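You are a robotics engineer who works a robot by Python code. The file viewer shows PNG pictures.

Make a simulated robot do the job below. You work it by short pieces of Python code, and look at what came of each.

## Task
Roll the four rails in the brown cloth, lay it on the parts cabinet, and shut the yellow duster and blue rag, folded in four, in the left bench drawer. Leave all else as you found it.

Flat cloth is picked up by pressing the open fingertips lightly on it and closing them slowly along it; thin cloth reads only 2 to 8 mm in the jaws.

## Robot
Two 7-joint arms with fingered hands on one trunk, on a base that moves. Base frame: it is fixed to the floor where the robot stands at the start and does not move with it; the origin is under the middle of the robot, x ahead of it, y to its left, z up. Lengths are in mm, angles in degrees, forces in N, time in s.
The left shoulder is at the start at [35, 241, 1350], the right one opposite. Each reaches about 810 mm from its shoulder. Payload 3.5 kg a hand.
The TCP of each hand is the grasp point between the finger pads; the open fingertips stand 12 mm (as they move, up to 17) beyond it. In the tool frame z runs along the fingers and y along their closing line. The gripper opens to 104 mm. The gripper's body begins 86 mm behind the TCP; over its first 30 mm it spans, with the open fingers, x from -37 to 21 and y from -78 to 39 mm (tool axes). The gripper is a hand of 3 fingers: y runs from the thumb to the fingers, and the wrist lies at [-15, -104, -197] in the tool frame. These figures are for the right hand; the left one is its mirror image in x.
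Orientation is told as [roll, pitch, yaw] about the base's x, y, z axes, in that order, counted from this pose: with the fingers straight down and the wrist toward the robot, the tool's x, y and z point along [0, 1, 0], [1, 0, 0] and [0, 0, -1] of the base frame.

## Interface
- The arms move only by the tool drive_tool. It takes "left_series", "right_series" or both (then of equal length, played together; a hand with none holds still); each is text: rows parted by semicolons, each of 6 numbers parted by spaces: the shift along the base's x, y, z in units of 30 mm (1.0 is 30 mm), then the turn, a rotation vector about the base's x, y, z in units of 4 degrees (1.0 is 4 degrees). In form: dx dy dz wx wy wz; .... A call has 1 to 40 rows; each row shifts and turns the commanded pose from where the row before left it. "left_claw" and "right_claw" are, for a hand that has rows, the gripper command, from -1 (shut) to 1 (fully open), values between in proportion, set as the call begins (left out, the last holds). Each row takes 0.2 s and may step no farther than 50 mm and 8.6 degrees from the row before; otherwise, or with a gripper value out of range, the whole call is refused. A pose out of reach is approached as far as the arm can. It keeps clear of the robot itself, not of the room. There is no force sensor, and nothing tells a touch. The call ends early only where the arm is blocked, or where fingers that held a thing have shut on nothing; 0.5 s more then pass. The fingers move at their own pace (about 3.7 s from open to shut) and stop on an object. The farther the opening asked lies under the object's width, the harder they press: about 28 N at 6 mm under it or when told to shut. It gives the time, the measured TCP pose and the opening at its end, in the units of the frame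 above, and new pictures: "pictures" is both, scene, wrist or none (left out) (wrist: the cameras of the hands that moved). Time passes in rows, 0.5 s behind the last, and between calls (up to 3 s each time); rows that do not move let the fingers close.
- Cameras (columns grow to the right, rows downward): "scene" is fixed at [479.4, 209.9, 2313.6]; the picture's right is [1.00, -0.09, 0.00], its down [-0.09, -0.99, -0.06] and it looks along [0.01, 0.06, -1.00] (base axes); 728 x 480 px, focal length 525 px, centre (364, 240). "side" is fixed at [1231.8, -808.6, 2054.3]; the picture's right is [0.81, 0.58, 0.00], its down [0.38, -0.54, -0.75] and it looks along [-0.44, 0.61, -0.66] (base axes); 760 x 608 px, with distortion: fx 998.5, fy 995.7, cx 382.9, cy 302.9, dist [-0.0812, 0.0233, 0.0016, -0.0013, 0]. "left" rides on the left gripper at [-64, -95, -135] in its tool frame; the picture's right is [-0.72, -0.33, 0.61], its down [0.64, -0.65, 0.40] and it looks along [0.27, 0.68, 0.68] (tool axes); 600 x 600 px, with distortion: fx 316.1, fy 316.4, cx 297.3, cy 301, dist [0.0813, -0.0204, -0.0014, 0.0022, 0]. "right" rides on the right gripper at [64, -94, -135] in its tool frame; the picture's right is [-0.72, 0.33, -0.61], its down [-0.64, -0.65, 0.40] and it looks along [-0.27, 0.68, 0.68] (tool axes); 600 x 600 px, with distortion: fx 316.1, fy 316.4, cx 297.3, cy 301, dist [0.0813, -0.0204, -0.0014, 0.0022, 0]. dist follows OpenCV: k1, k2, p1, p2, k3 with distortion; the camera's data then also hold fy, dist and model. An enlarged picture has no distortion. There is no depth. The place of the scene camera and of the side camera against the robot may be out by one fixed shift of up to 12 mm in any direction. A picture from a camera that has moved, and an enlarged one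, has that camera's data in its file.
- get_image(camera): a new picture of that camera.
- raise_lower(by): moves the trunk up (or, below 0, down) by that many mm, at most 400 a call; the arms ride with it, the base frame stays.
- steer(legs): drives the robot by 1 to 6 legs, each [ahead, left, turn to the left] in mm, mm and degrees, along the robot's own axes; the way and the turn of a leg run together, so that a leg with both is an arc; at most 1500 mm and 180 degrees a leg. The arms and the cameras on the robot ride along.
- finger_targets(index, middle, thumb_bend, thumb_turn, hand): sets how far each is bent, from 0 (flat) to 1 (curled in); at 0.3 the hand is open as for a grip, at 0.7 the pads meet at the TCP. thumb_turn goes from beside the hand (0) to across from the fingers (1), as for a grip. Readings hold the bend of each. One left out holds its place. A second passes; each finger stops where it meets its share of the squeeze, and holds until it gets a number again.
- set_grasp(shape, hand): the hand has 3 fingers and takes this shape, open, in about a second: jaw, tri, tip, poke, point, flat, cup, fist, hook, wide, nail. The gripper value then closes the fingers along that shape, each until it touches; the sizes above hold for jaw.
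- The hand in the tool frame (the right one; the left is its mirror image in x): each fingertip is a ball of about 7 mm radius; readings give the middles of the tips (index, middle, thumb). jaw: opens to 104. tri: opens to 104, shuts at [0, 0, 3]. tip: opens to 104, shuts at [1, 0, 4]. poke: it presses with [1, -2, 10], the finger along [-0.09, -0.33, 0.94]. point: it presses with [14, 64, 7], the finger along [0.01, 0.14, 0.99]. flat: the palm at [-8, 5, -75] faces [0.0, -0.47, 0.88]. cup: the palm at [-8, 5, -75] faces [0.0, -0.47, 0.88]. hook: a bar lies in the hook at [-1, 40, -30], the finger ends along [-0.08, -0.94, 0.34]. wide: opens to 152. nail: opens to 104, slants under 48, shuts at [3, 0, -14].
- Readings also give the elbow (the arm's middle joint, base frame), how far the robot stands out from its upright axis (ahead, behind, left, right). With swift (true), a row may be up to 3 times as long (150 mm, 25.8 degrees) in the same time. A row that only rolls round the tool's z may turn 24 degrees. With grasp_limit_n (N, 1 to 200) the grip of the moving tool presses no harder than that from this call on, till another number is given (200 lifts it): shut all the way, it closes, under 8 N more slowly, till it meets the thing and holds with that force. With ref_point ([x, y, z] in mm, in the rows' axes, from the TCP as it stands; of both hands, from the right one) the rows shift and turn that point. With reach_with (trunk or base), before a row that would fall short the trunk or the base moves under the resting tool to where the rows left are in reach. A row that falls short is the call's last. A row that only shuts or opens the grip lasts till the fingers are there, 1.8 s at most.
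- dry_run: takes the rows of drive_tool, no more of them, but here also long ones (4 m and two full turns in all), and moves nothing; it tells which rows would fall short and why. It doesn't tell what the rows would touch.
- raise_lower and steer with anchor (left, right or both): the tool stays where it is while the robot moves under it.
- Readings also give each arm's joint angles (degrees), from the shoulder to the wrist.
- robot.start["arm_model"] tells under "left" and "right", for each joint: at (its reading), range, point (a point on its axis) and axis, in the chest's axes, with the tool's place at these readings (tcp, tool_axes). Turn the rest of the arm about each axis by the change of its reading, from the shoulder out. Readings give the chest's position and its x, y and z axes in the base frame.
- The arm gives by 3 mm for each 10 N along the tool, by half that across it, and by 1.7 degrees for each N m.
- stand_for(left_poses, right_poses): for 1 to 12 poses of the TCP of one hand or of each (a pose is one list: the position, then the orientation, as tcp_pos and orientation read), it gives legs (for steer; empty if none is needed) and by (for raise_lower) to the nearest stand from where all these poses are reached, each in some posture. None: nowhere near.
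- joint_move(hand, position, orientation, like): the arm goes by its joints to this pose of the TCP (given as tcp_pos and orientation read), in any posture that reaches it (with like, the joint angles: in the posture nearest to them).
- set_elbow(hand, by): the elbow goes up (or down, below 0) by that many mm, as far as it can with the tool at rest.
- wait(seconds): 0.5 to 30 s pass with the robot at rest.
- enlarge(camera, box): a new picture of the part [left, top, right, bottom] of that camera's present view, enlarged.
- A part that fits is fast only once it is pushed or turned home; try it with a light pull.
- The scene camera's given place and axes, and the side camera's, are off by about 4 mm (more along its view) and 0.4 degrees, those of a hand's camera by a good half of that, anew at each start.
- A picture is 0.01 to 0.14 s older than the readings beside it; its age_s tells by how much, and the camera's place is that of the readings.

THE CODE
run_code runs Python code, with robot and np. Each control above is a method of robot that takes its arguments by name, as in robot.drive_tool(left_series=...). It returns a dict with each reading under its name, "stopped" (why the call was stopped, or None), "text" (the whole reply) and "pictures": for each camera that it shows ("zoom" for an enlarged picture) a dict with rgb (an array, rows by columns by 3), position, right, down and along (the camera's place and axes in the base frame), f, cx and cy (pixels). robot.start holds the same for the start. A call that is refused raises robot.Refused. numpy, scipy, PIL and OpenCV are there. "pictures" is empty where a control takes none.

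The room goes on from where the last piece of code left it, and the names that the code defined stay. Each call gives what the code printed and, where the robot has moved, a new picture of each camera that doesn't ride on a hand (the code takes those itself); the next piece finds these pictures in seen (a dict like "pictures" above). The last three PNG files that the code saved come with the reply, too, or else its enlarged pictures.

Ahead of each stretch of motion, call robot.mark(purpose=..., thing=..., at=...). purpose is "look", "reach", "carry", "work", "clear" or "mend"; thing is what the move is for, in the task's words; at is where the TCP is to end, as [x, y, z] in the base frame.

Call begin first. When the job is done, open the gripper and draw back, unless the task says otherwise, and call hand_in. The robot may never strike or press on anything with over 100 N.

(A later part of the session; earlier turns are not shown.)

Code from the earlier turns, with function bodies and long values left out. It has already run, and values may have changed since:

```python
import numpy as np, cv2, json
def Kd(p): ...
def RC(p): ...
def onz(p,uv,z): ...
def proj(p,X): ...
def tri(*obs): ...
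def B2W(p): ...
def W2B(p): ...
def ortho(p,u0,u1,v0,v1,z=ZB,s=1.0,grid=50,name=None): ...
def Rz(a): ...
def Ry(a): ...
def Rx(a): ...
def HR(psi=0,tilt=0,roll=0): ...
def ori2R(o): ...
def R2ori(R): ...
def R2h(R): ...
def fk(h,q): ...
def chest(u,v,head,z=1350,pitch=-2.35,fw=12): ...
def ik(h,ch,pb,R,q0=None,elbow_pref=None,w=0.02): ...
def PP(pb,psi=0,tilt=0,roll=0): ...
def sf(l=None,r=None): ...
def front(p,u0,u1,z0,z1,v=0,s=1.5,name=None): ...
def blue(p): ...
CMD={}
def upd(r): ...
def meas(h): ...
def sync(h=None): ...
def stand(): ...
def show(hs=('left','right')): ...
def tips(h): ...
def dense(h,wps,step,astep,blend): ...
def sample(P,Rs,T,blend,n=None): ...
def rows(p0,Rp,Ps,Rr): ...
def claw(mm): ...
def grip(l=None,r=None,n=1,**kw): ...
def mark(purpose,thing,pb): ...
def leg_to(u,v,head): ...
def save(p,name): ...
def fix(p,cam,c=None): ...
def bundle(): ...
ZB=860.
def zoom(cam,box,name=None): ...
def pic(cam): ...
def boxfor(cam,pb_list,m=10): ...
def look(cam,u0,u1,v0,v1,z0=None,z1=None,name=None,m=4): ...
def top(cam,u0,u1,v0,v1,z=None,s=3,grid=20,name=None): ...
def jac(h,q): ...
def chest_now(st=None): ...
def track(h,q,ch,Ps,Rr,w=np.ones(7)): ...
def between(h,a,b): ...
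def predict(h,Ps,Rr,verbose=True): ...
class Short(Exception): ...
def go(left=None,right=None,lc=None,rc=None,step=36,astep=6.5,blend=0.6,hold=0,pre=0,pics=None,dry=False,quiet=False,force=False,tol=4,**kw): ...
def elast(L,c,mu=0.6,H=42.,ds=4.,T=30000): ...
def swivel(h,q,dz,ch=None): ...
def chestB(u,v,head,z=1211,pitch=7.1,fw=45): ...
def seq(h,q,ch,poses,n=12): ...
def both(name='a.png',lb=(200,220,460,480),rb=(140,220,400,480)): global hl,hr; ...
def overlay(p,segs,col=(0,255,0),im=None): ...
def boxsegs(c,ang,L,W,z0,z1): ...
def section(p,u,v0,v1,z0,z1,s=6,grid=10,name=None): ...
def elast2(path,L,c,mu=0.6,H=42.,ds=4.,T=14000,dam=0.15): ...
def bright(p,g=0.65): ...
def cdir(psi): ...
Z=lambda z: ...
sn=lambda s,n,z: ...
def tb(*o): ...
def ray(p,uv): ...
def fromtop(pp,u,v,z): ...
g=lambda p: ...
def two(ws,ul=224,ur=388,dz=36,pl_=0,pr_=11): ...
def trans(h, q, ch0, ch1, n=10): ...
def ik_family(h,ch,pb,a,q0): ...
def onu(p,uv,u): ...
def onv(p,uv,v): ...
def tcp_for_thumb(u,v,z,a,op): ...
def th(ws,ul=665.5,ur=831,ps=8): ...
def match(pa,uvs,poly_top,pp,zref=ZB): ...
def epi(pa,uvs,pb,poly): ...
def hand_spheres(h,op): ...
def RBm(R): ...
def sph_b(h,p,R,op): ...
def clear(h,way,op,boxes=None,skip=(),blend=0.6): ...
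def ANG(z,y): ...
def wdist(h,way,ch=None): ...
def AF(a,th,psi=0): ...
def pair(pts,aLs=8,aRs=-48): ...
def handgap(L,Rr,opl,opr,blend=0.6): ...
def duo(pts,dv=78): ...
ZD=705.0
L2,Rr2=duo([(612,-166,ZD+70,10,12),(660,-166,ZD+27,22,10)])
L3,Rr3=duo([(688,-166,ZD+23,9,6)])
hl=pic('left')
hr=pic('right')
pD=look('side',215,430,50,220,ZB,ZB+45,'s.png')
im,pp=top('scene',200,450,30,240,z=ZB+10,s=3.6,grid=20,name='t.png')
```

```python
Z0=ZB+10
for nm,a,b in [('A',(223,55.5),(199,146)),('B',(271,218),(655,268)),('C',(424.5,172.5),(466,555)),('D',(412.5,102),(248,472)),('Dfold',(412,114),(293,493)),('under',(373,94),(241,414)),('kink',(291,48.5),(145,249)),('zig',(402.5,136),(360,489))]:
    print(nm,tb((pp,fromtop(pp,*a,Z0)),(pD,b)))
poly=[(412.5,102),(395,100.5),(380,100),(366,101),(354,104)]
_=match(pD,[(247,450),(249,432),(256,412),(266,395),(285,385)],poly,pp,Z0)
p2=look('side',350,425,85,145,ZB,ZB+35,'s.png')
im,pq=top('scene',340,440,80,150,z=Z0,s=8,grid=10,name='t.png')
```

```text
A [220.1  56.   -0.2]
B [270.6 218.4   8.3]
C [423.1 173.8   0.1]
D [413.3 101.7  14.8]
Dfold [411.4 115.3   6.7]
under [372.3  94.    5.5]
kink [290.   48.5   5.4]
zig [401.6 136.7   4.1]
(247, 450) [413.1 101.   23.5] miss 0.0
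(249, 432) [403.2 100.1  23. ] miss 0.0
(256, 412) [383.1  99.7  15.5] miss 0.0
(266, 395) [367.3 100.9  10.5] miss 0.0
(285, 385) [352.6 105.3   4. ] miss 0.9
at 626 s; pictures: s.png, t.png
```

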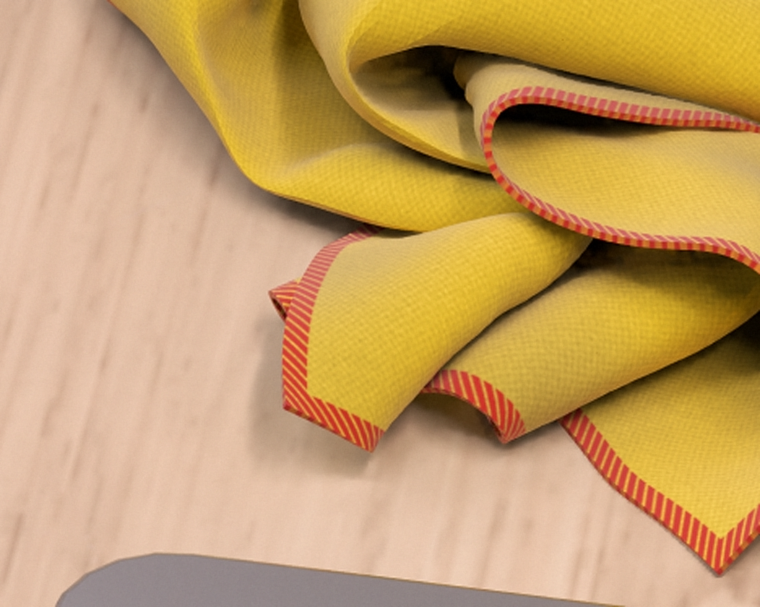

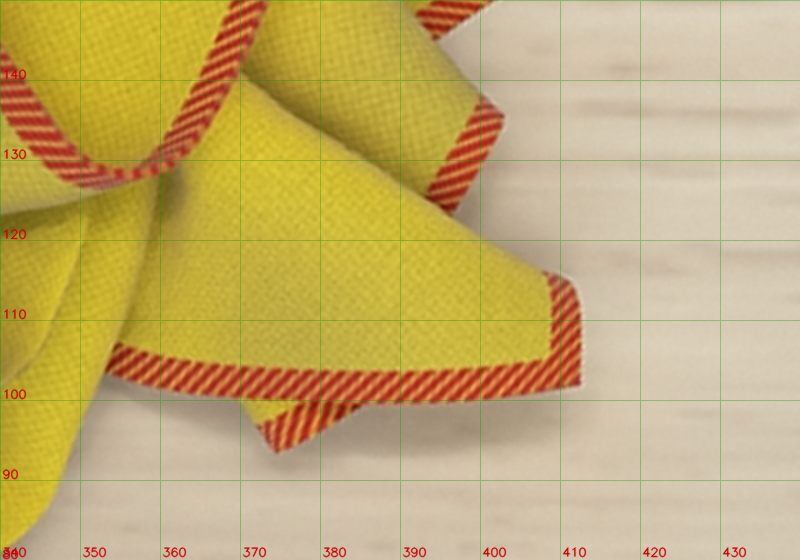

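```python
aD=(35,47,0)
TD=tcp_for_thumb(399,108,8.5,aD,24); dD=np.array([np.sin(np.radians(35)),-np.cos(np.radians(35)),0]); preD=TD+40*dD+[0,0,14]; print(TD,preD)
Rr=[([692,-88,800],(90,8,0),24),([680,-70,930],(80,12,0),30),([540,20,950],(50,35,0)),(preD,aD,24)]
L=[([690,-166,800],(-90,-6,0),24),([640,-150,930],(-90,0,0),30),([450,-110,1010],(-70,5,0)),([330,-40,1010],(-45,10,0))]
clear('left',L,40); clear('right',Rr,40); wdist('left',L); wdist('right',Rr); handgap(L,Rr,40,40)
go(left=L,right=Rr,dry=True,astep=7.5)
go(right=Rr+[(TD,aD,12)],dry=True,astep=7.5)
go(left=L+[([470,0,1000],(-30,0,0)),([560,20,1015],(0,0,-35)),([690,30,1025],(0,0,-72))],dry=True,astep=7.5)
```

```text
[392.3 117.  885.7] [415.2  84.2 899.7]
left {'dfront': (44.1, 'palm1', [688.0, -166.0, 729.0]), 'dright': (17.6, 'mk2', [689.0, -166.0, 753.0]), 'dfloor': (9.0, 'index', [688.0, -166.0, 729.0])}
right {'slab': (9.7, 'thumb', [415.0, 84.0, 900.0]), 'scale': (8.2, 'thumb', [430.0, 77.0, 906.0]), 'dright': (14.3, 'tbase', [689.0, -88.0, 740.0]), 'dfloor': (8.5, 'thumb', [688.0, -88.0, 729.0])}
wrist-shoulder 268 35 379
wrist-shoulder 340 23 522
hand gap (20.7, 'palm2', 'palm1', 8)
21 rows: ['every row is in reach']
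left pred elbow end [ 168.2 -346.6 1022.2] leftmost [ 168.2 -346.6 1022.2] lowest z 912 q end [ 21.9  59.6  15.5 118.  -89.6  83.7 161. ] err 0.2
right pred elbow end [ 776.1 -133.4 1116.7] leftmost [ 776.1 -133.4 1116.7] lowest z 1077 q end [  94.5  -22.5 -130.1   64.4   -7.6  -54.3  131. ] err 0.2
24 rows: ['every row is in reach']
right pred elbow end [ 768.2 -171.  1024. ] leftmost [ 768.2 -171.  1024. ] lowest z 1024 q end [ 69.5 -23.  -92.9  41.6 -35.9 -34.3 106.4] err 0.3
35 rows: ['left hand would fall short: row 22, 23, 24, 25, 26, 27, 28, 29, 30 (row 22: joint 6, 7 at its end (1 is at the shoulder); short by 35.0 mm and 4.0 degrees; another posture of the arm reaches the last pose; with reach_with the robot looks for a place from which the rows are in reach)']
left pred elbow end [ 526.9 -145.9 1029.4] leftmost [ 168.4 -337.7 1025.9] lowest z 912 q end [  69.5  -22.9   54.6   73.4 -163.6  109.4  172. ] err 147.8
at 626 s; pictures: scene, side
```

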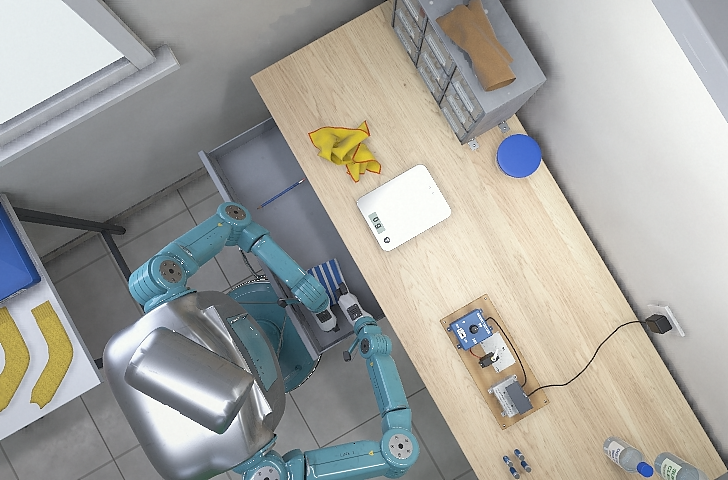

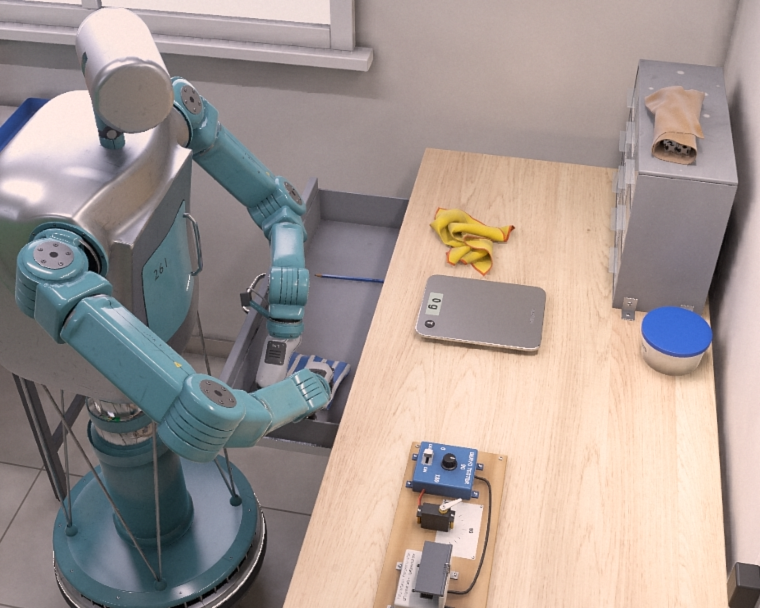

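```python
mark('reach','yellow duster',TD)
Rr=[([692,-88,800],(90,8,0),24),([680,-70,930],(80,12,0),30),([540,20,965],(50,35,0)),([440,55,935],(37,45,0),24),(preD+[0,0,4],aD,14)]
clear('right',Rr,30); handgap(L,Rr,40,30)
if go(left=L,right=Rr,dry=True,astep=7.5):
    go(left=L,right=Rr,astep=7.5,lc=claw(40),rc=claw(40))
    hz=zoom('right',boxfor('right',[[u,v,z] for u in(360,430) for v in(75,130) for z in(ZB,ZB+35)],4)); save(g(hz),'a.png')
    im,pp=top('scene',480,760,-240,-10,z=712,s=3,name='t.png')
    pr=look('side',530,700,-210,-45,705,730,'s.png')
```

```text
right {'slab': (17.3, 'thumb', [415.0, 84.0, 904.0]), 'scale': (15.5, 'tk', [415.0, 84.0, 904.0]), 'dright': (16.8, 'tbase', [689.0, -88.0, 742.0]), 'dfloor': (9.5, 'thumb', [688.0, -88.0, 729.0])}
hand gap (15.4, 'ik2', 'camera', 37)
23 rows: ['every row is in reach']
left pred elbow end [ 166.9 -347.8 1024.3] leftmost [ 166.9 -347.8 1024.3] lowest z 912 q end [ 21.6  60.2  15.4 117.9 -89.3  83.1 161. ] err 0.2
right pred elbow end [ 776.1 -132.8 1120.9] leftmost [ 776.1 -132.8 1120.9] lowest z 1077 q end [  95.4  -22.5 -130.1   65.1   -6.9  -54.5  131. ] err 0.3
left tcp [ 329.   -38.8 1009.4] ang [-45.1  10.2   0.1] open 39.0 elbow [ 158.9 -355.7 1039. ] q [ 19.4  63.9  14.5 117.5 -87.   78.8 160.2] err [-1.   1.2 -0.6]
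right tcp [415.3  85.4 902.5] ang [35.4 47.1 -0.2] open 37.4 elbow [ 815.4 -142.5 1034. ] q [ 74.7 -13.3 -99.8  64.6 -24.7 -47.5 102.3] err [ 0.1  1.1 -1.2]
stand [ 672.7 -479.1    0.4] chest [ 673.4 -421.5 1162. ] t 631.0 stopped None
at 631 s; pictures: scene, side, a.png, t.png, s.png
```

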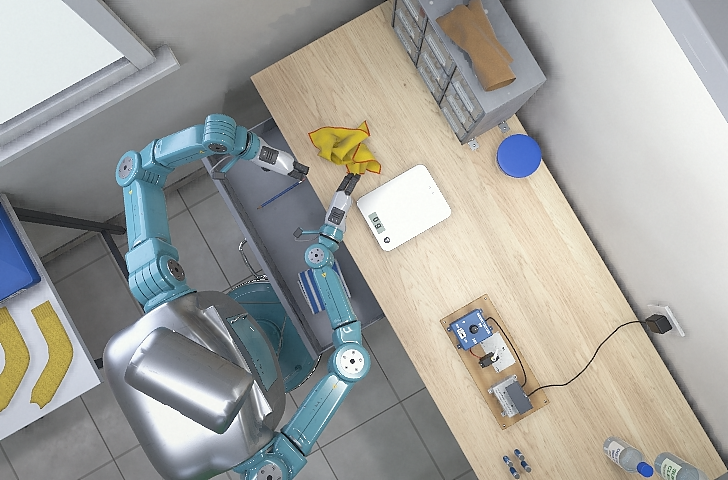

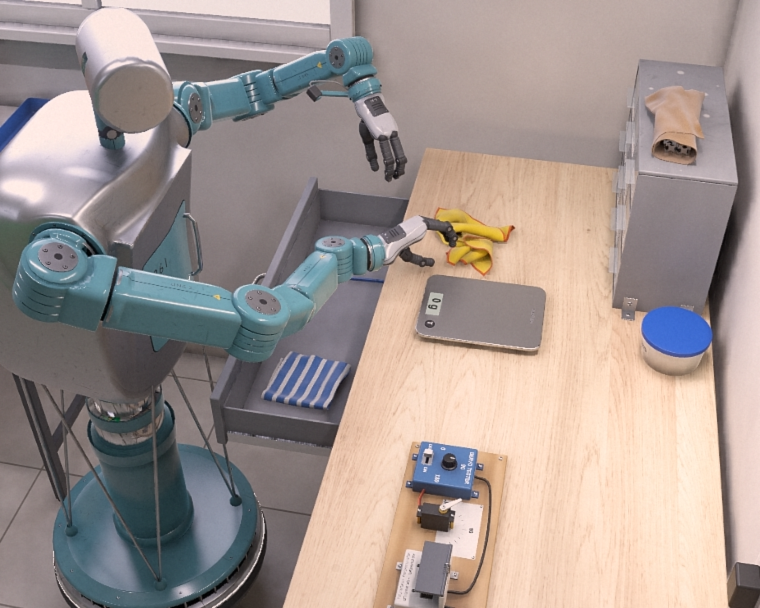

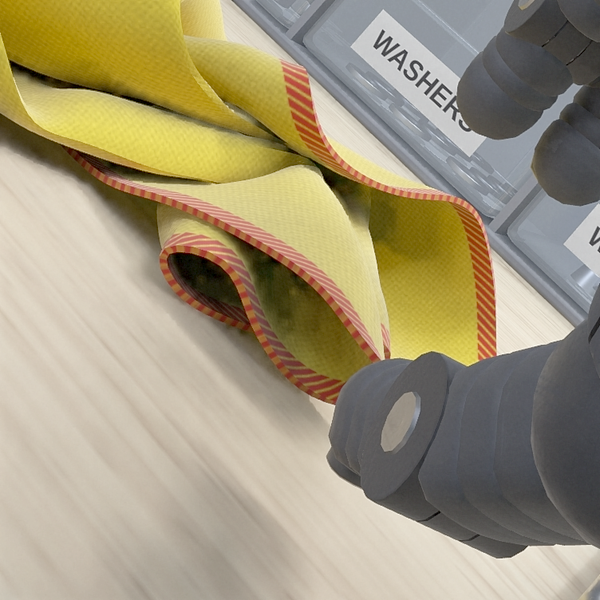

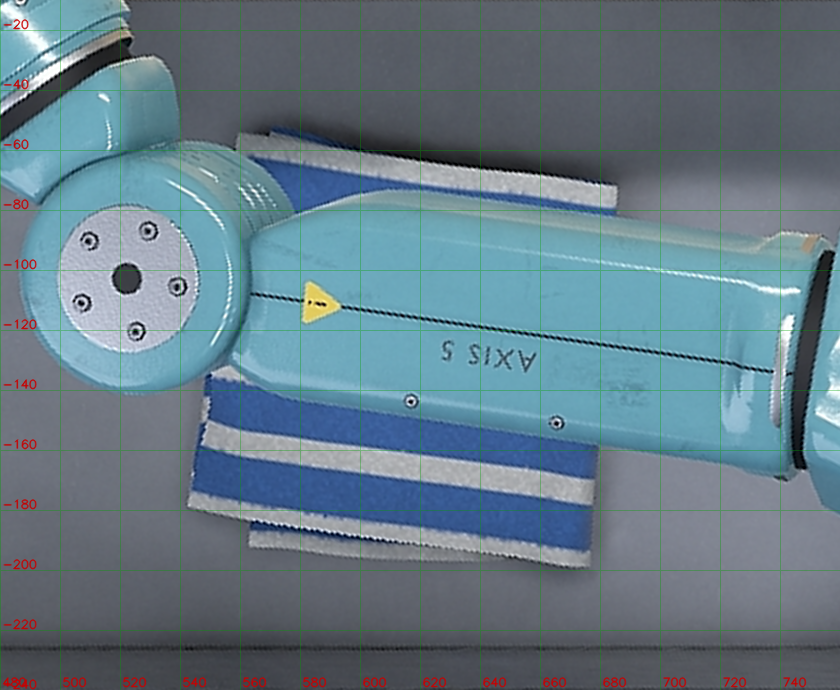

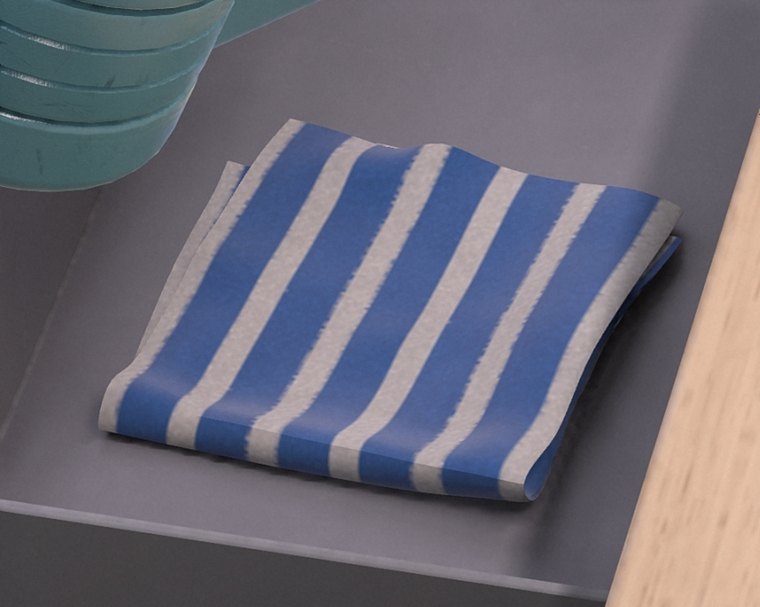

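```python
poly=[(412.5,102),(395,100.5),(380,100),(366,101),(354,104)]
print('upper'); _=match(hz,[(372,355),(345,322),(315,285),(280,256),(240,235),(200,215),(160,200)],poly,pq,Z0)
for uv in [(330,401),(300,388),(275,362),(258,325),(245,280)]:
    print('lower',uv,[W2B(onz(hz,uv,ZB+z)).round(0)[:2].tolist() for z in (1,5,10)])
print(tips('right')-[0,0,ZB])
hl=look('left',215,430,45,220,ZB,ZB+40,'a.png')
```

```text
upper
(372, 355) [408.8 100.5  16.5] miss 0.6
(345, 322) [402.  100.5  17. ] miss 0.0
(315, 285) [394.8  99.   18. ] miss 0.9
(280, 256) [386.9  99.6  17. ] miss 0.1
(240, 235) [379.1 100.2  14.5] miss 0.4
(200, 215) [371.4 100.2  12. ] miss 0.3
(160, 200) [363.5 101.4   8.5] miss 0.3
lower (330, 401) [[404.0, 120.0], [407.0, 107.0], [411.0, 91.0]]
lower (300, 388) [[400.0, 113.0], [404.0, 100.0], [408.0, 85.0]]
lower (275, 362) [[394.0, 112.0], [398.0, 100.0], [403.0, 84.0]]
lower (258, 325) [[385.0, 119.0], [390.0, 106.0], [395.0, 90.0]]
lower (245, 280) [[373.0, 131.0], [378.0, 118.0], [385.0, 101.0]]
[[397.3  99.7  60.2]
 [411.6 108.7  59.5]
 [424.2  71.3  20.2]]
at 631 s; pictures: a.png
```

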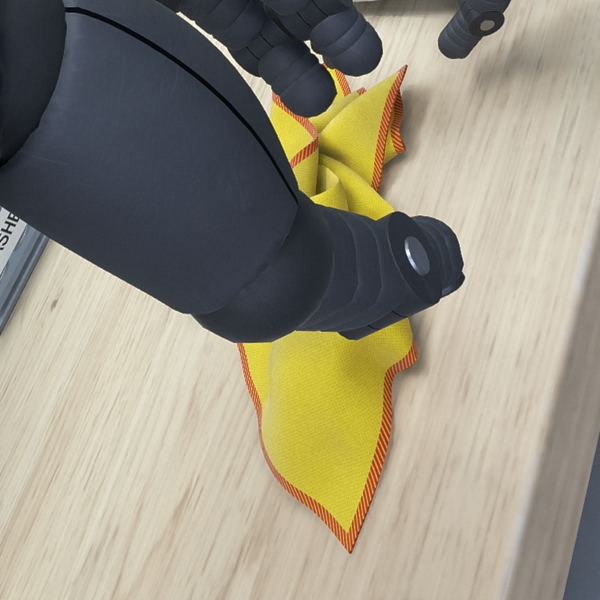

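```python
aD=(33,48,0)
W1=tcp_for_thumb(409,85,11,aD,24)+[0,-0.5,0.4]; W2=tcp_for_thumb(402,97,9.3,aD,24)+[0,-0.5,0.4]; W3=tcp_for_thumb(396,110,9.5,aD,24)+[0,-0.5,0.4]
clear('right',[(W1,aD),(W2,aD),(W3,aD)],24)
go(right=[(W1,aD,6),(W2,aD,6),(W3,aD,5)],rc=claw(24))
print(tips('right')-[0,0,ZB])
hz=zoom('right',boxfor('right',[[u,v,z] for u in(360,420) for v in(90,135) for z in(ZB,ZB+40)],4)); save(g(hz),'a.png')
p2=look('side',350,425,85,145,ZB,ZB+35,'s.png')
```

```text
right {'slab': (2.9, 'thumb', [390.0, 119.0, 887.0]), 'scale': (13.3, 'tbase', [390.0, 119.0, 887.0])}
11 rows: ['right hand would fall short: row 10 (row 10: joint 2 at its end (1 is at the shoulder); short by 3.0 mm and 0.0 degrees; the last pose is in reach with the trunk moved by -50.0 mm; with reach_with the robot looks for a place from which the rows are in reach)']
right pred elbow end [ 769.2 -181.9 1006.2] leftmost [ 768.9 -171.1 1023.3] lowest z 1006 q end [ 63.7 -22.8 -80.6  41.  -45.8 -33.9 100.1] err 27.1
Traceback (most recent call last):
  File "code246", line 4, in <module>
    go(right=[(W1,aD,6),(W2,aD,6),(W3,aD,5)],rc=claw(24))
    ~~^^^^^^^^^^^^^^^^^^^^^^^^^^^^^^^^^^^^^^^^^^^^^^^^^^^
  File "code32", line 22, in go
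    if not force: raise Short('dry run')
                  ^^^^^^^^^^^^^^^^^^^^^^
Short: dry run
at 631 s; pictures: scene, side
```

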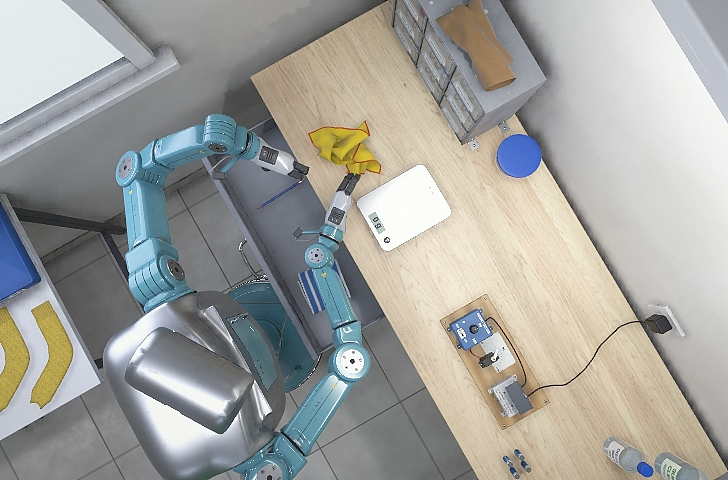

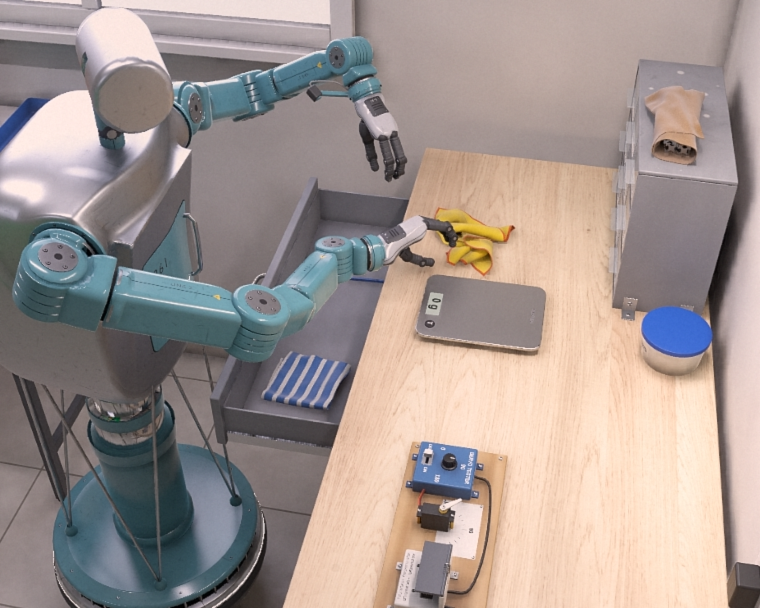

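```python
aD=(37.5,48,0)
W1=tcp_for_thumb(410,85,11,aD,24)+[0,-0.5,0.4]; W2=tcp_for_thumb(402.5,97,9.3,aD,24)+[0,-0.5,0.4]; W3=tcp_for_thumb(396.5,110,9.5,aD,24)+[0,-0.5,0.4]
Wy=[(W1,aD,6),(W2,aD,6),(W3,aD,5)]
clear('right',Wy,24)
if go(right=Wy,dry=True):
    go(right=Wy,rc=claw(24))
    print(tips('right')-[0,0,ZB])
    hz=zoom('right',boxfor('right',[[u,v,z] for u in(360,420) for v in(90,135) for z in(ZB,ZB+40)],4)); save(g(hz),'a.png')
    p2=look('side',350,425,85,145,ZB,ZB+35,'s.png')
```

```text
right {'slab': (2.8, 'thumb', [395.0, 106.0, 887.0]), 'scale': (9.3, 'tbase', [390.0, 118.0, 887.0])}
11 rows: ['every row is in reach']
right pred elbow end [ 768.9 -168.2 1028.5] leftmost [ 768.9 -168.2 1028.5] lowest z 1028 q end [ 70.9 -22.8 -95.9  40.4 -38.5 -31.9 112.4] err 0.2
right tcp [389.9 118.3 886.7] ang [37.5 47.8  0. ] open 23.7 elbow [ 769.6 -171.2 1023. ] q [ 69.1 -22.7 -91.8  40.3 -40.8 -30.5 109.6] err [ 0.4  0.3 -0.6]
stand [ 672.7 -479.1    0.4] chest [ 673.5 -421.4 1162.2] t 633.4 stopped None
[[375.5 127.5  38.2]
 [389.2 137.   38.3]
 [396.9 109.5  10.1]]
at 633 s; pictures: scene, side, a.png, s.png
```

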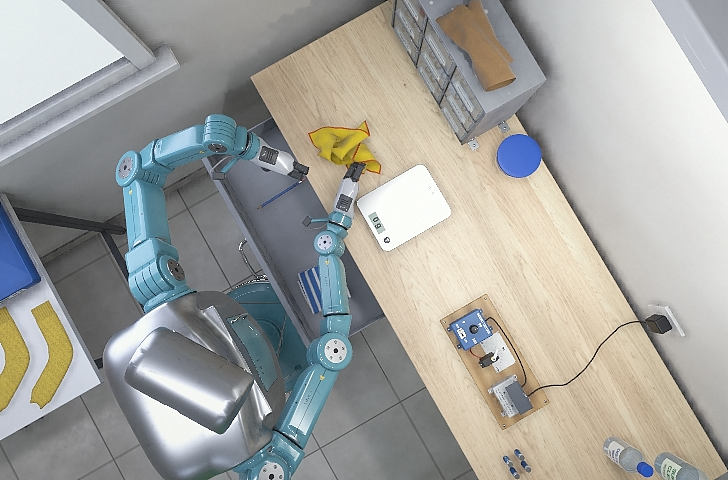

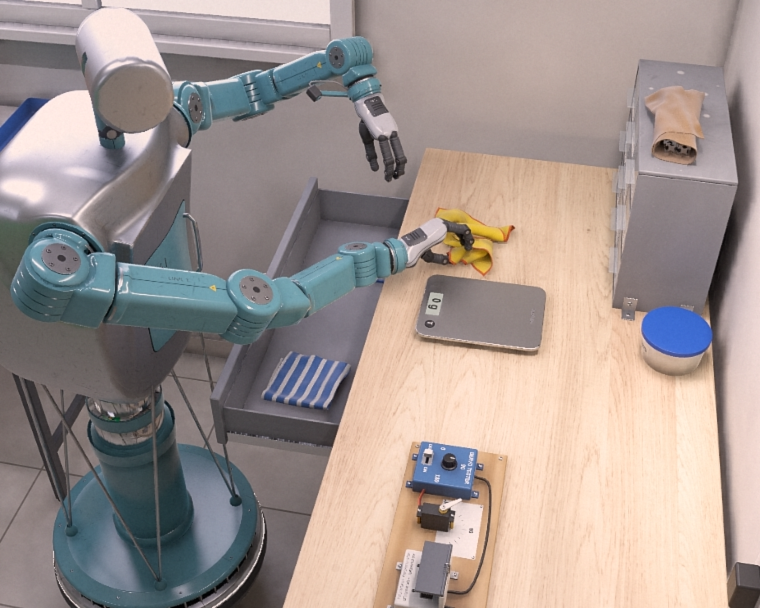

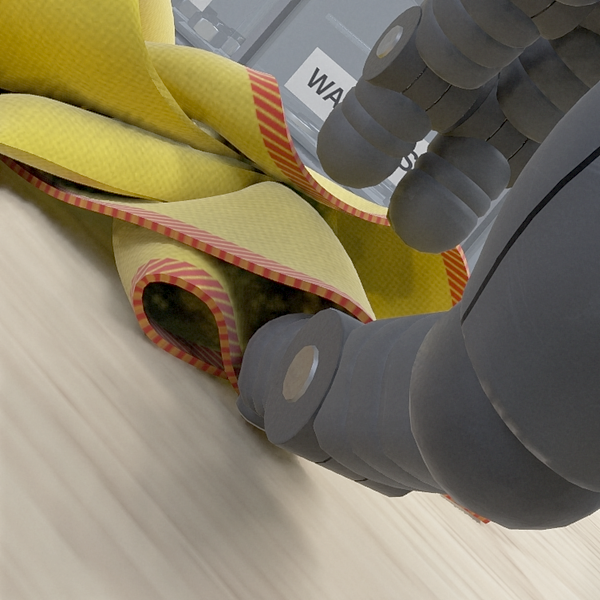

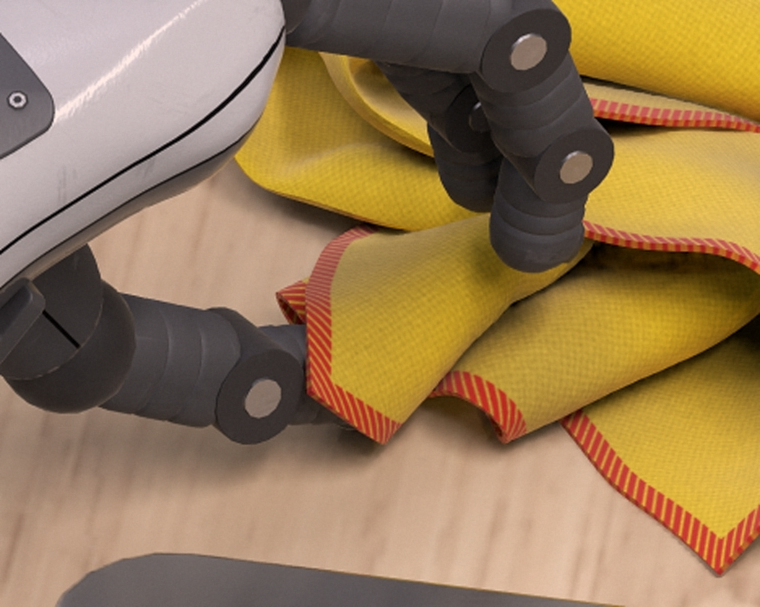

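```python
grip(r=0)
p1=look('side',350,425,85,145,ZB,ZB+45,'t.png')
mark('carry','yellow duster',[830,110,1254])
t=CMD['right'][0]
go(right=[(t+[14,-6,40],aD,9)])
print(tips('right')-[0,0,ZB])
hz=zoom('right',(170,280,370,480)); save(g(hz),'a.png')
p2=look('side',360,440,80,150,ZB+10,ZB+85,'s.png')
```

```text
right tcp [390.2 118.4 886.7] ang [37.5 47.9  0. ] open 0.0 elbow [ 769.6 -171.2 1023. ] q [ 69.1 -22.6 -91.8  40.4 -40.8 -30.6 109.6] err [ 0.6  0.4 -0.6]
stand [ 672.7 -479.1    0.4] chest [ 673.5 -421.4 1162.2] t 635.5 stopped None
right tcp [403.5 112.3 927. ] ang [37.5 47.8  0. ] open 0.0 elbow [ 805.4 -147.8 1032.1] q [ 72.8 -15.3 -90.   57.2 -27.3 -36.9  96. ] err [-0.   0.3 -0.3]
stand [ 672.7 -479.1    0.4] chest [ 673.4 -421.3 1162.2] t 637.5 stopped None
[[395.8 112.7  67. ]
 [409.9 121.7  64.8]
 [404.6 111.1  59.9]]
at 638 s; pictures: scene, side, t.png, a.png, s.png
```

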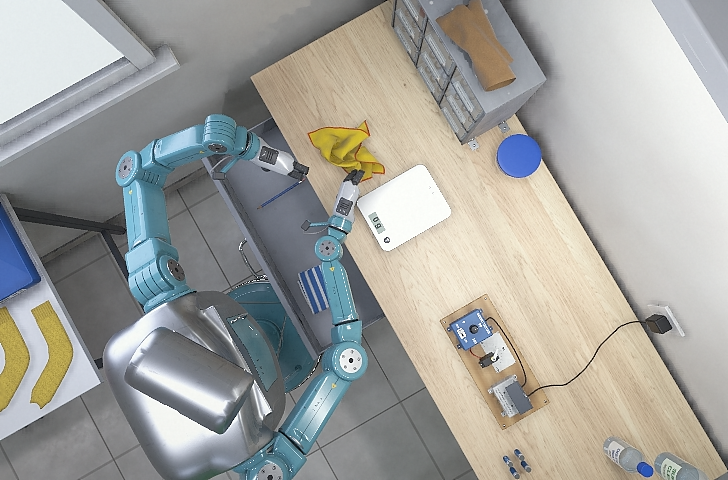

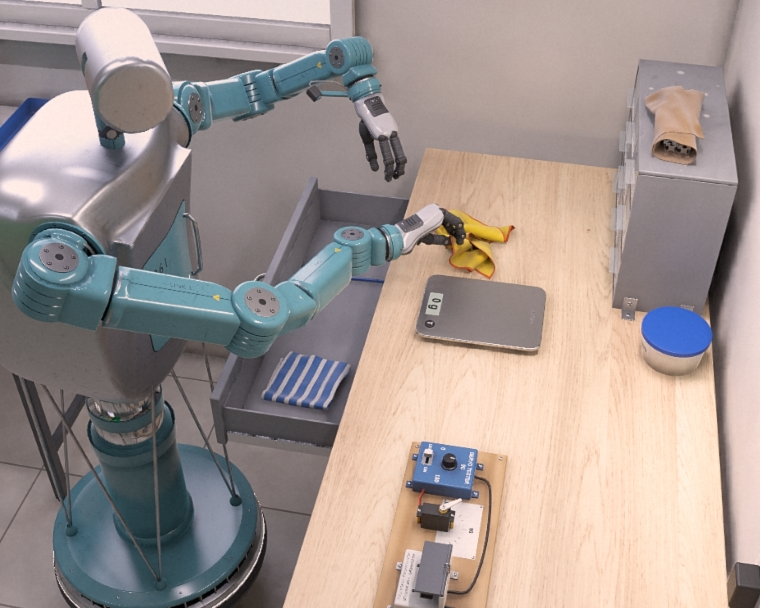

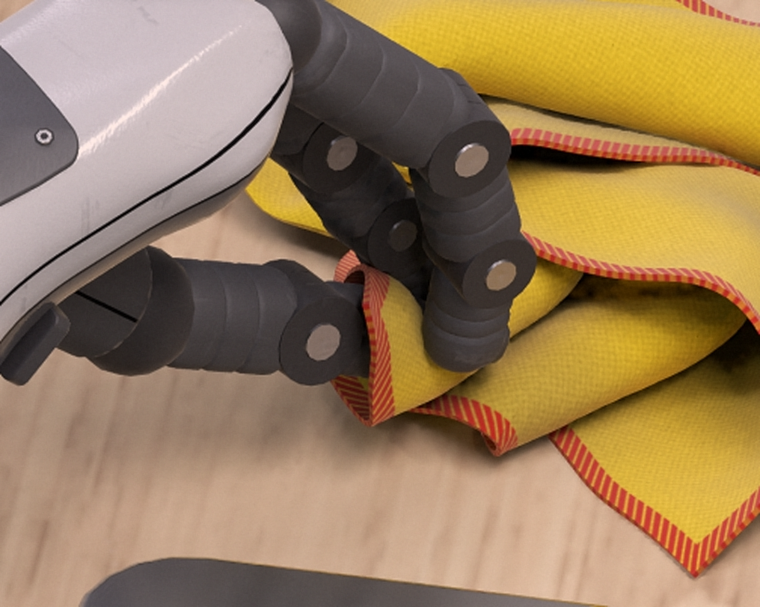

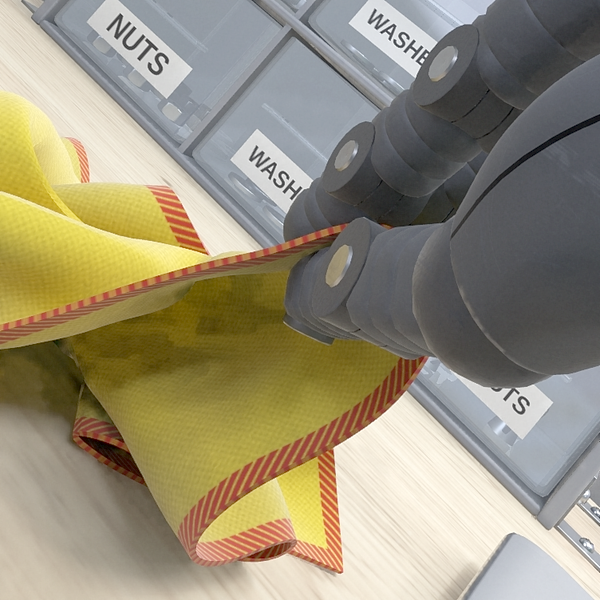

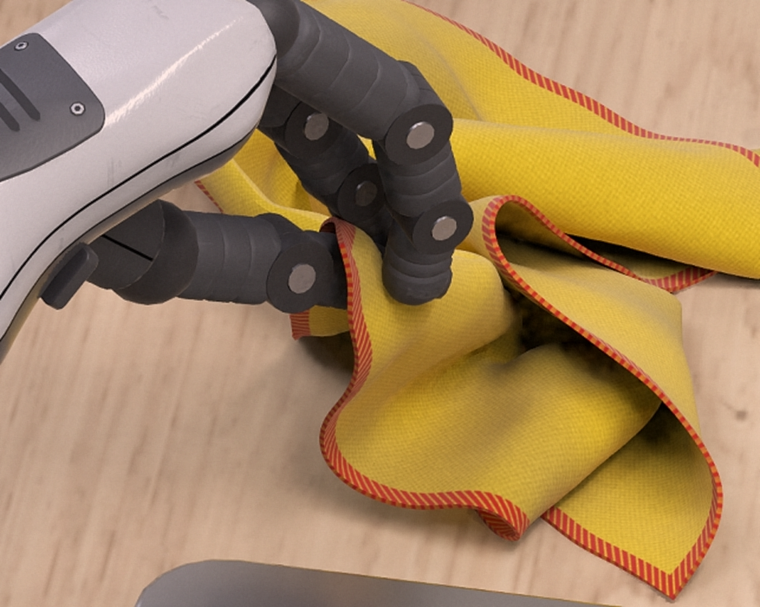

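```python
Rr=[([425,125,1060],(38,47,0),22),([470,135,1225],(40,46,0),26),([830,110,1250],(45,45,0),24)]
wdist('right',Rr)
if go(right=Rr,dry=True):
    go(right=Rr)
    im,pp=top('scene',700,940,-10,220,z=1030,s=3,name='t.png')
    pr=look('side',720,920,0,200,920,1270,'s.png')
    hl=pic('left'); hr=pic('right'); save(np.hstack([g(hl),g(hr)]),'a.png')
```

```text
wrist-shoulder 402 51 536
30 rows: ['every row is in reach']
right pred elbow end [1158.8 -231.3 1215.8] leftmost [ 807.4 -145.1 1034.4] lowest z 1034 q end [117.2  59.7 -83.  102.3 102.2 -27.6   1.8] err 0.1
right tcp [ 830.8  110.7 1248.6] ang [45.  45.1 -0.3] open 0.0 elbow [1159.8 -235.1 1223. ] q [120.7  60.  -87.9 102.5 103.7 -25.4   1.3] err [ 0.8  0.7 -1.4]
stand [ 672.7 -479.1    0.4] chest [ 673.4 -421.3 1162.2] t 644.0 stopped None
at 646 s; pictures: scene, side, t.png, s.png, a.png
```

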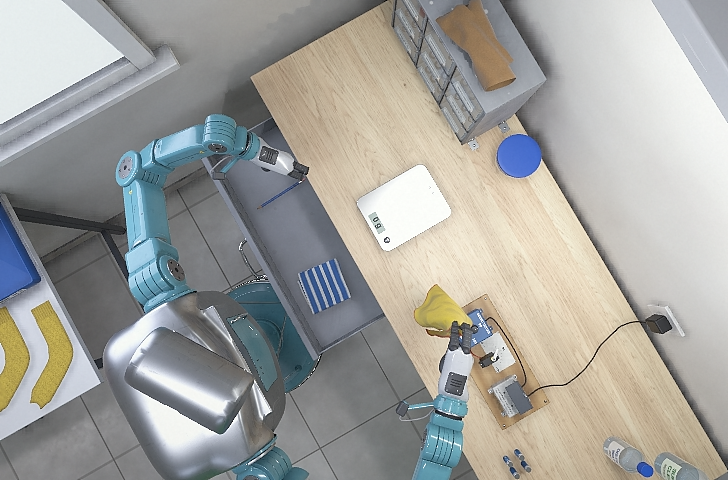

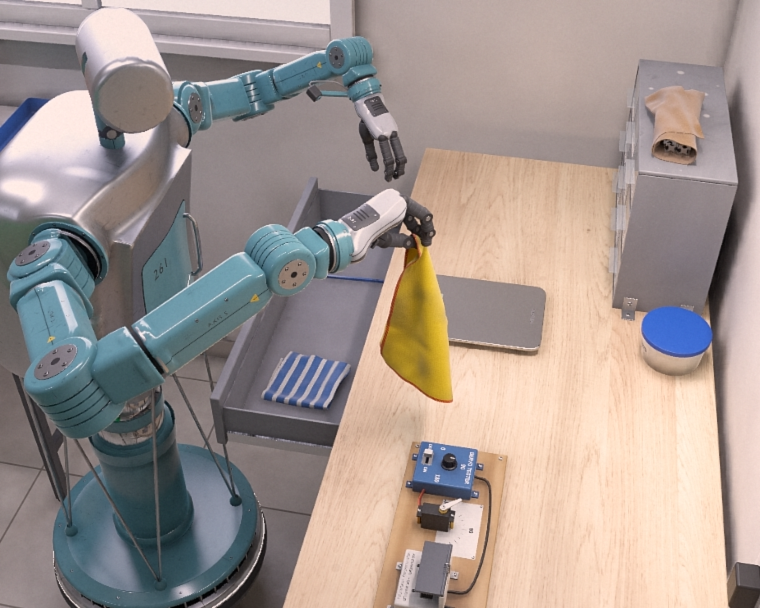

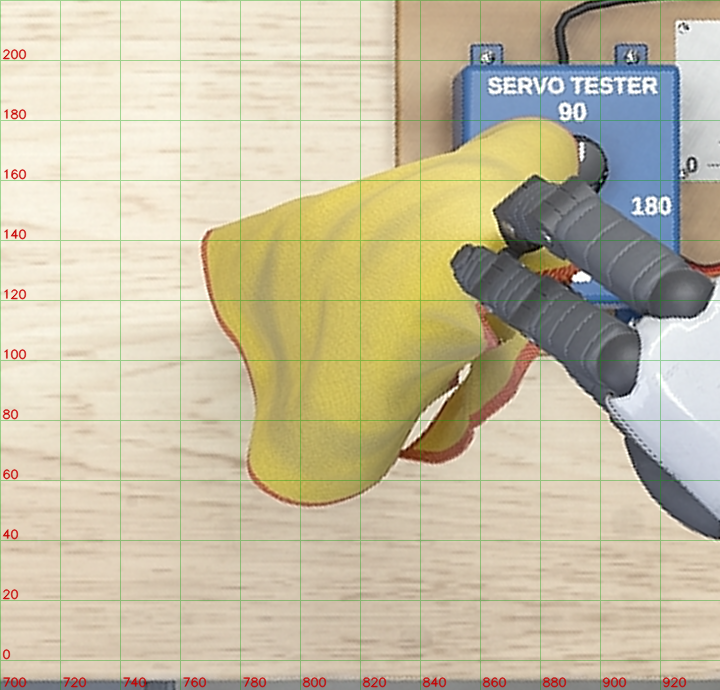

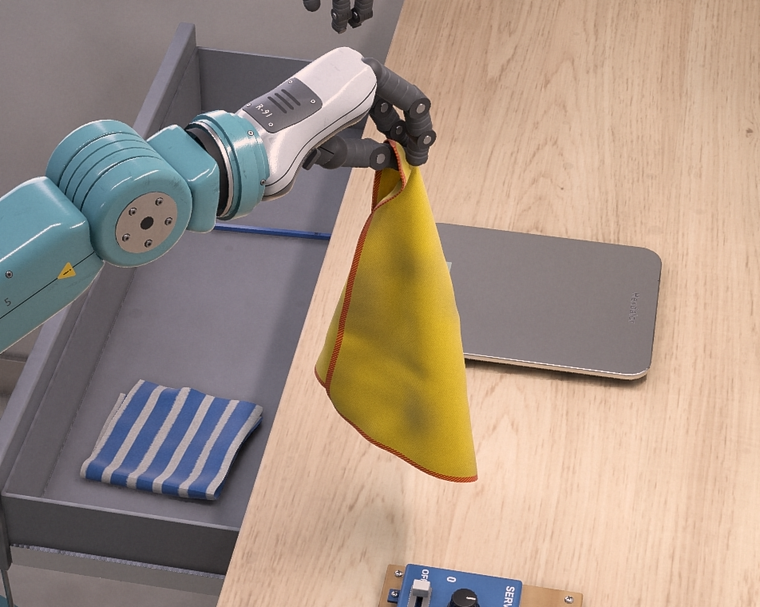

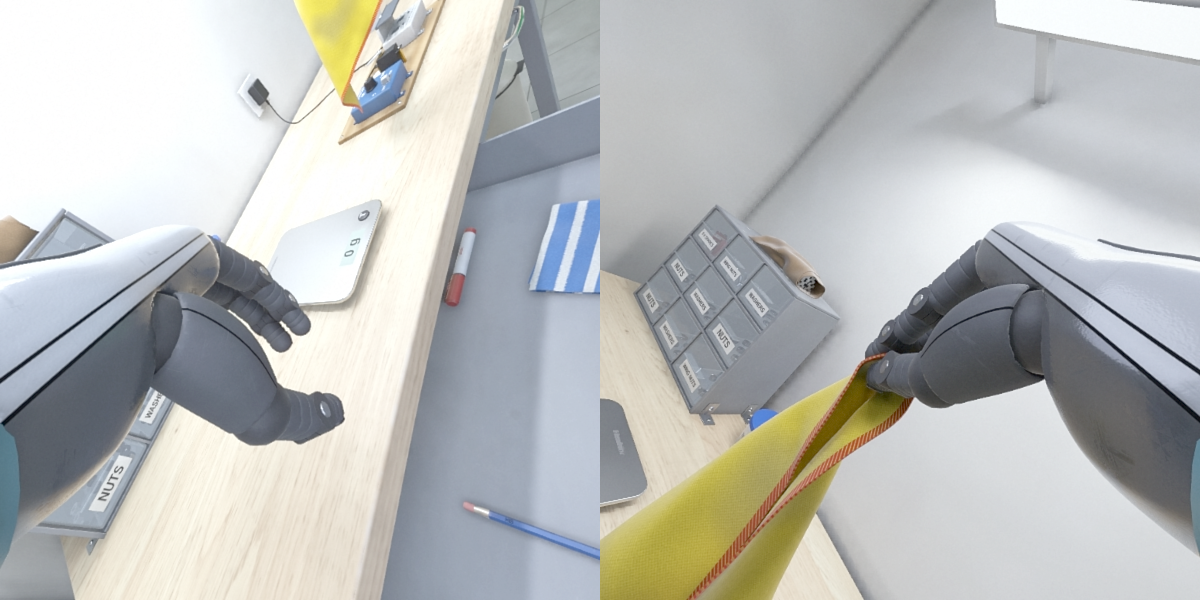

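```python
mark('work','yellow duster',[845,85,1245])
Rr=[([845,85,1245],AF(-50,8),14)]
if go(right=Rr,dry=True,astep=5):
    go(right=Rr,astep=5)
    im,pp=top('scene',720,960,-20,200,z=1030,s=3,name='t.png')
    pr=look('side',740,930,-10,180,920,1270,'s.png')
    hl=pic('left'); hr=pic('right'); save(np.hstack([g(hl),g(hr)]),'a.png')
```

```text
14 rows: ['every row is in reach']
right pred elbow end [1159.8 -246.6 1246.7] leftmost [1159.2 -235.1 1224.6] lowest z 1225 q end [130.4  60.1 -95.2  99.1 110.  -43.8  56.1] err 0.0
right tcp [ 846.    85.3 1243.8] ang [-0.1  7.9 50.1] open 0.0 elbow [1160.3 -248.5 1248. ] q [131.1  60.2 -96.5  99.2 110.4 -43.1  55.8] err [ 1.   0.3 -1.2]
stand [ 672.7 -479.1    0.4] chest [ 673.5 -421.6 1162.8] t 649.7 stopped None
at 650 s; pictures: scene, side, t.png, s.png, a.png
```

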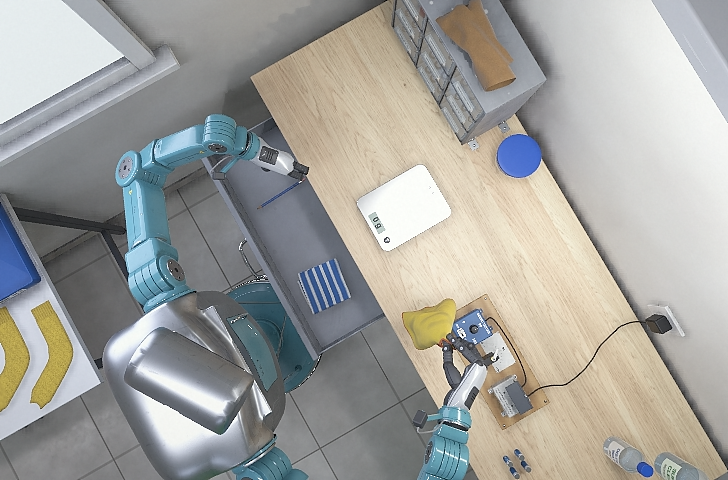

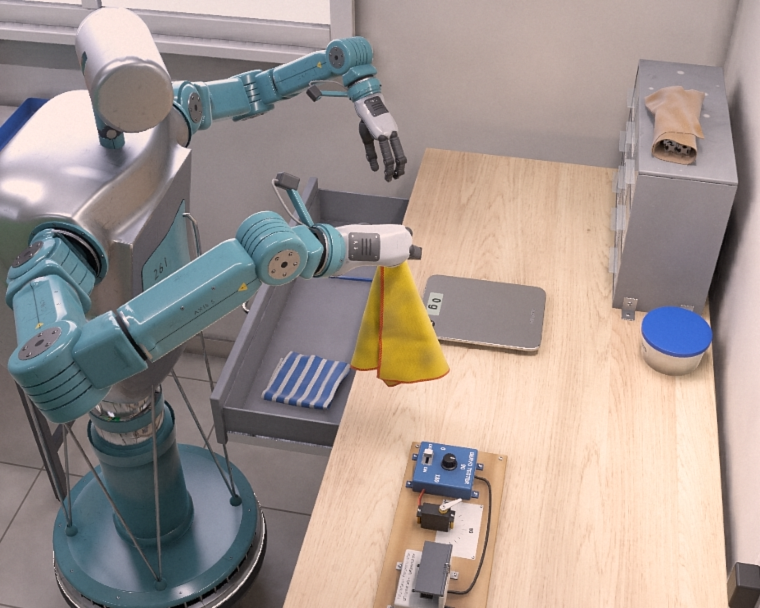

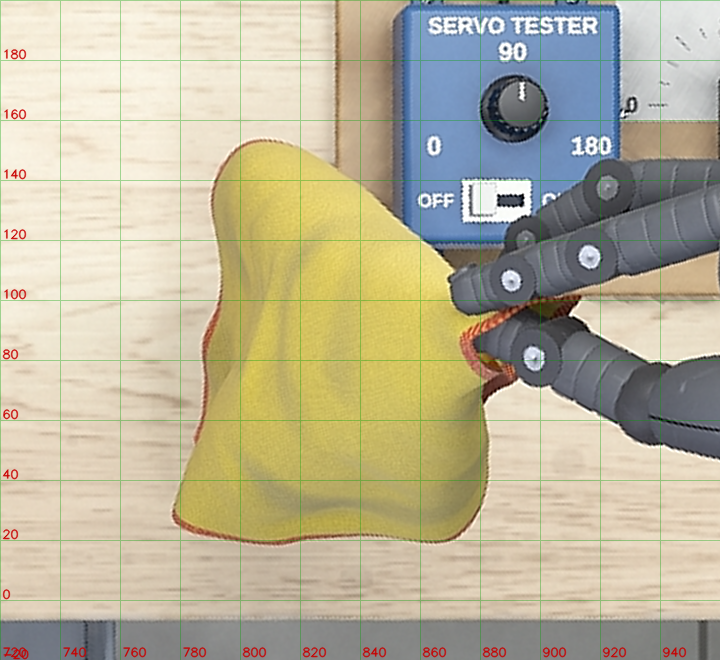

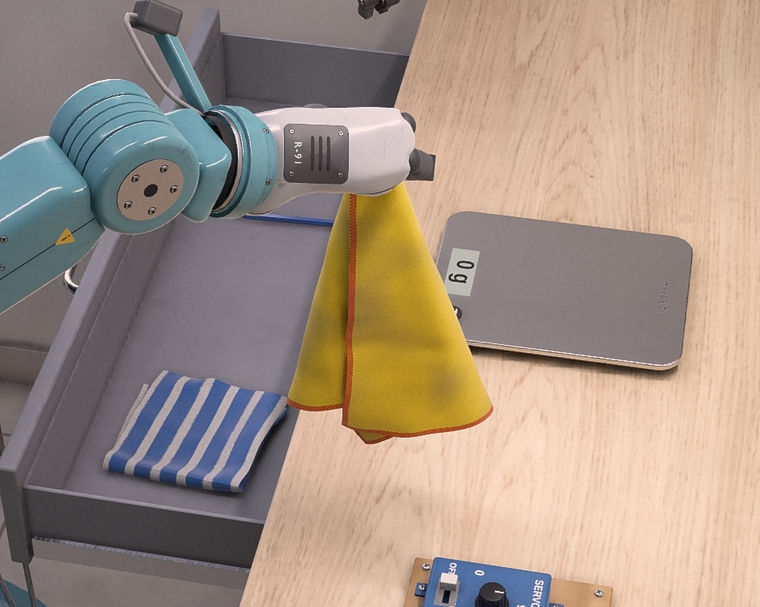

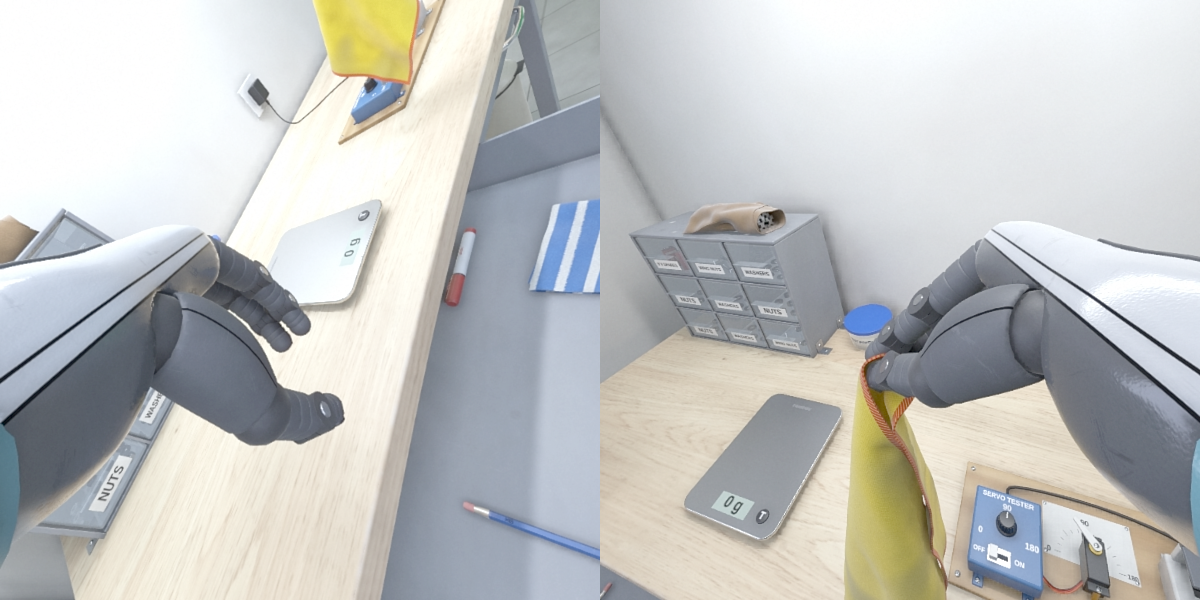

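```python
pr=look('side',830,910,20,120,960,1060,'s.png')
hr=zoom('right',(230,420,410,600)); save(g(hr),'a.png')
hl=zoom('left',(300,0,440,140)); save(g(hl),'t.png')
```

```text
at 650 s; pictures: s.png, a.png, t.png
```

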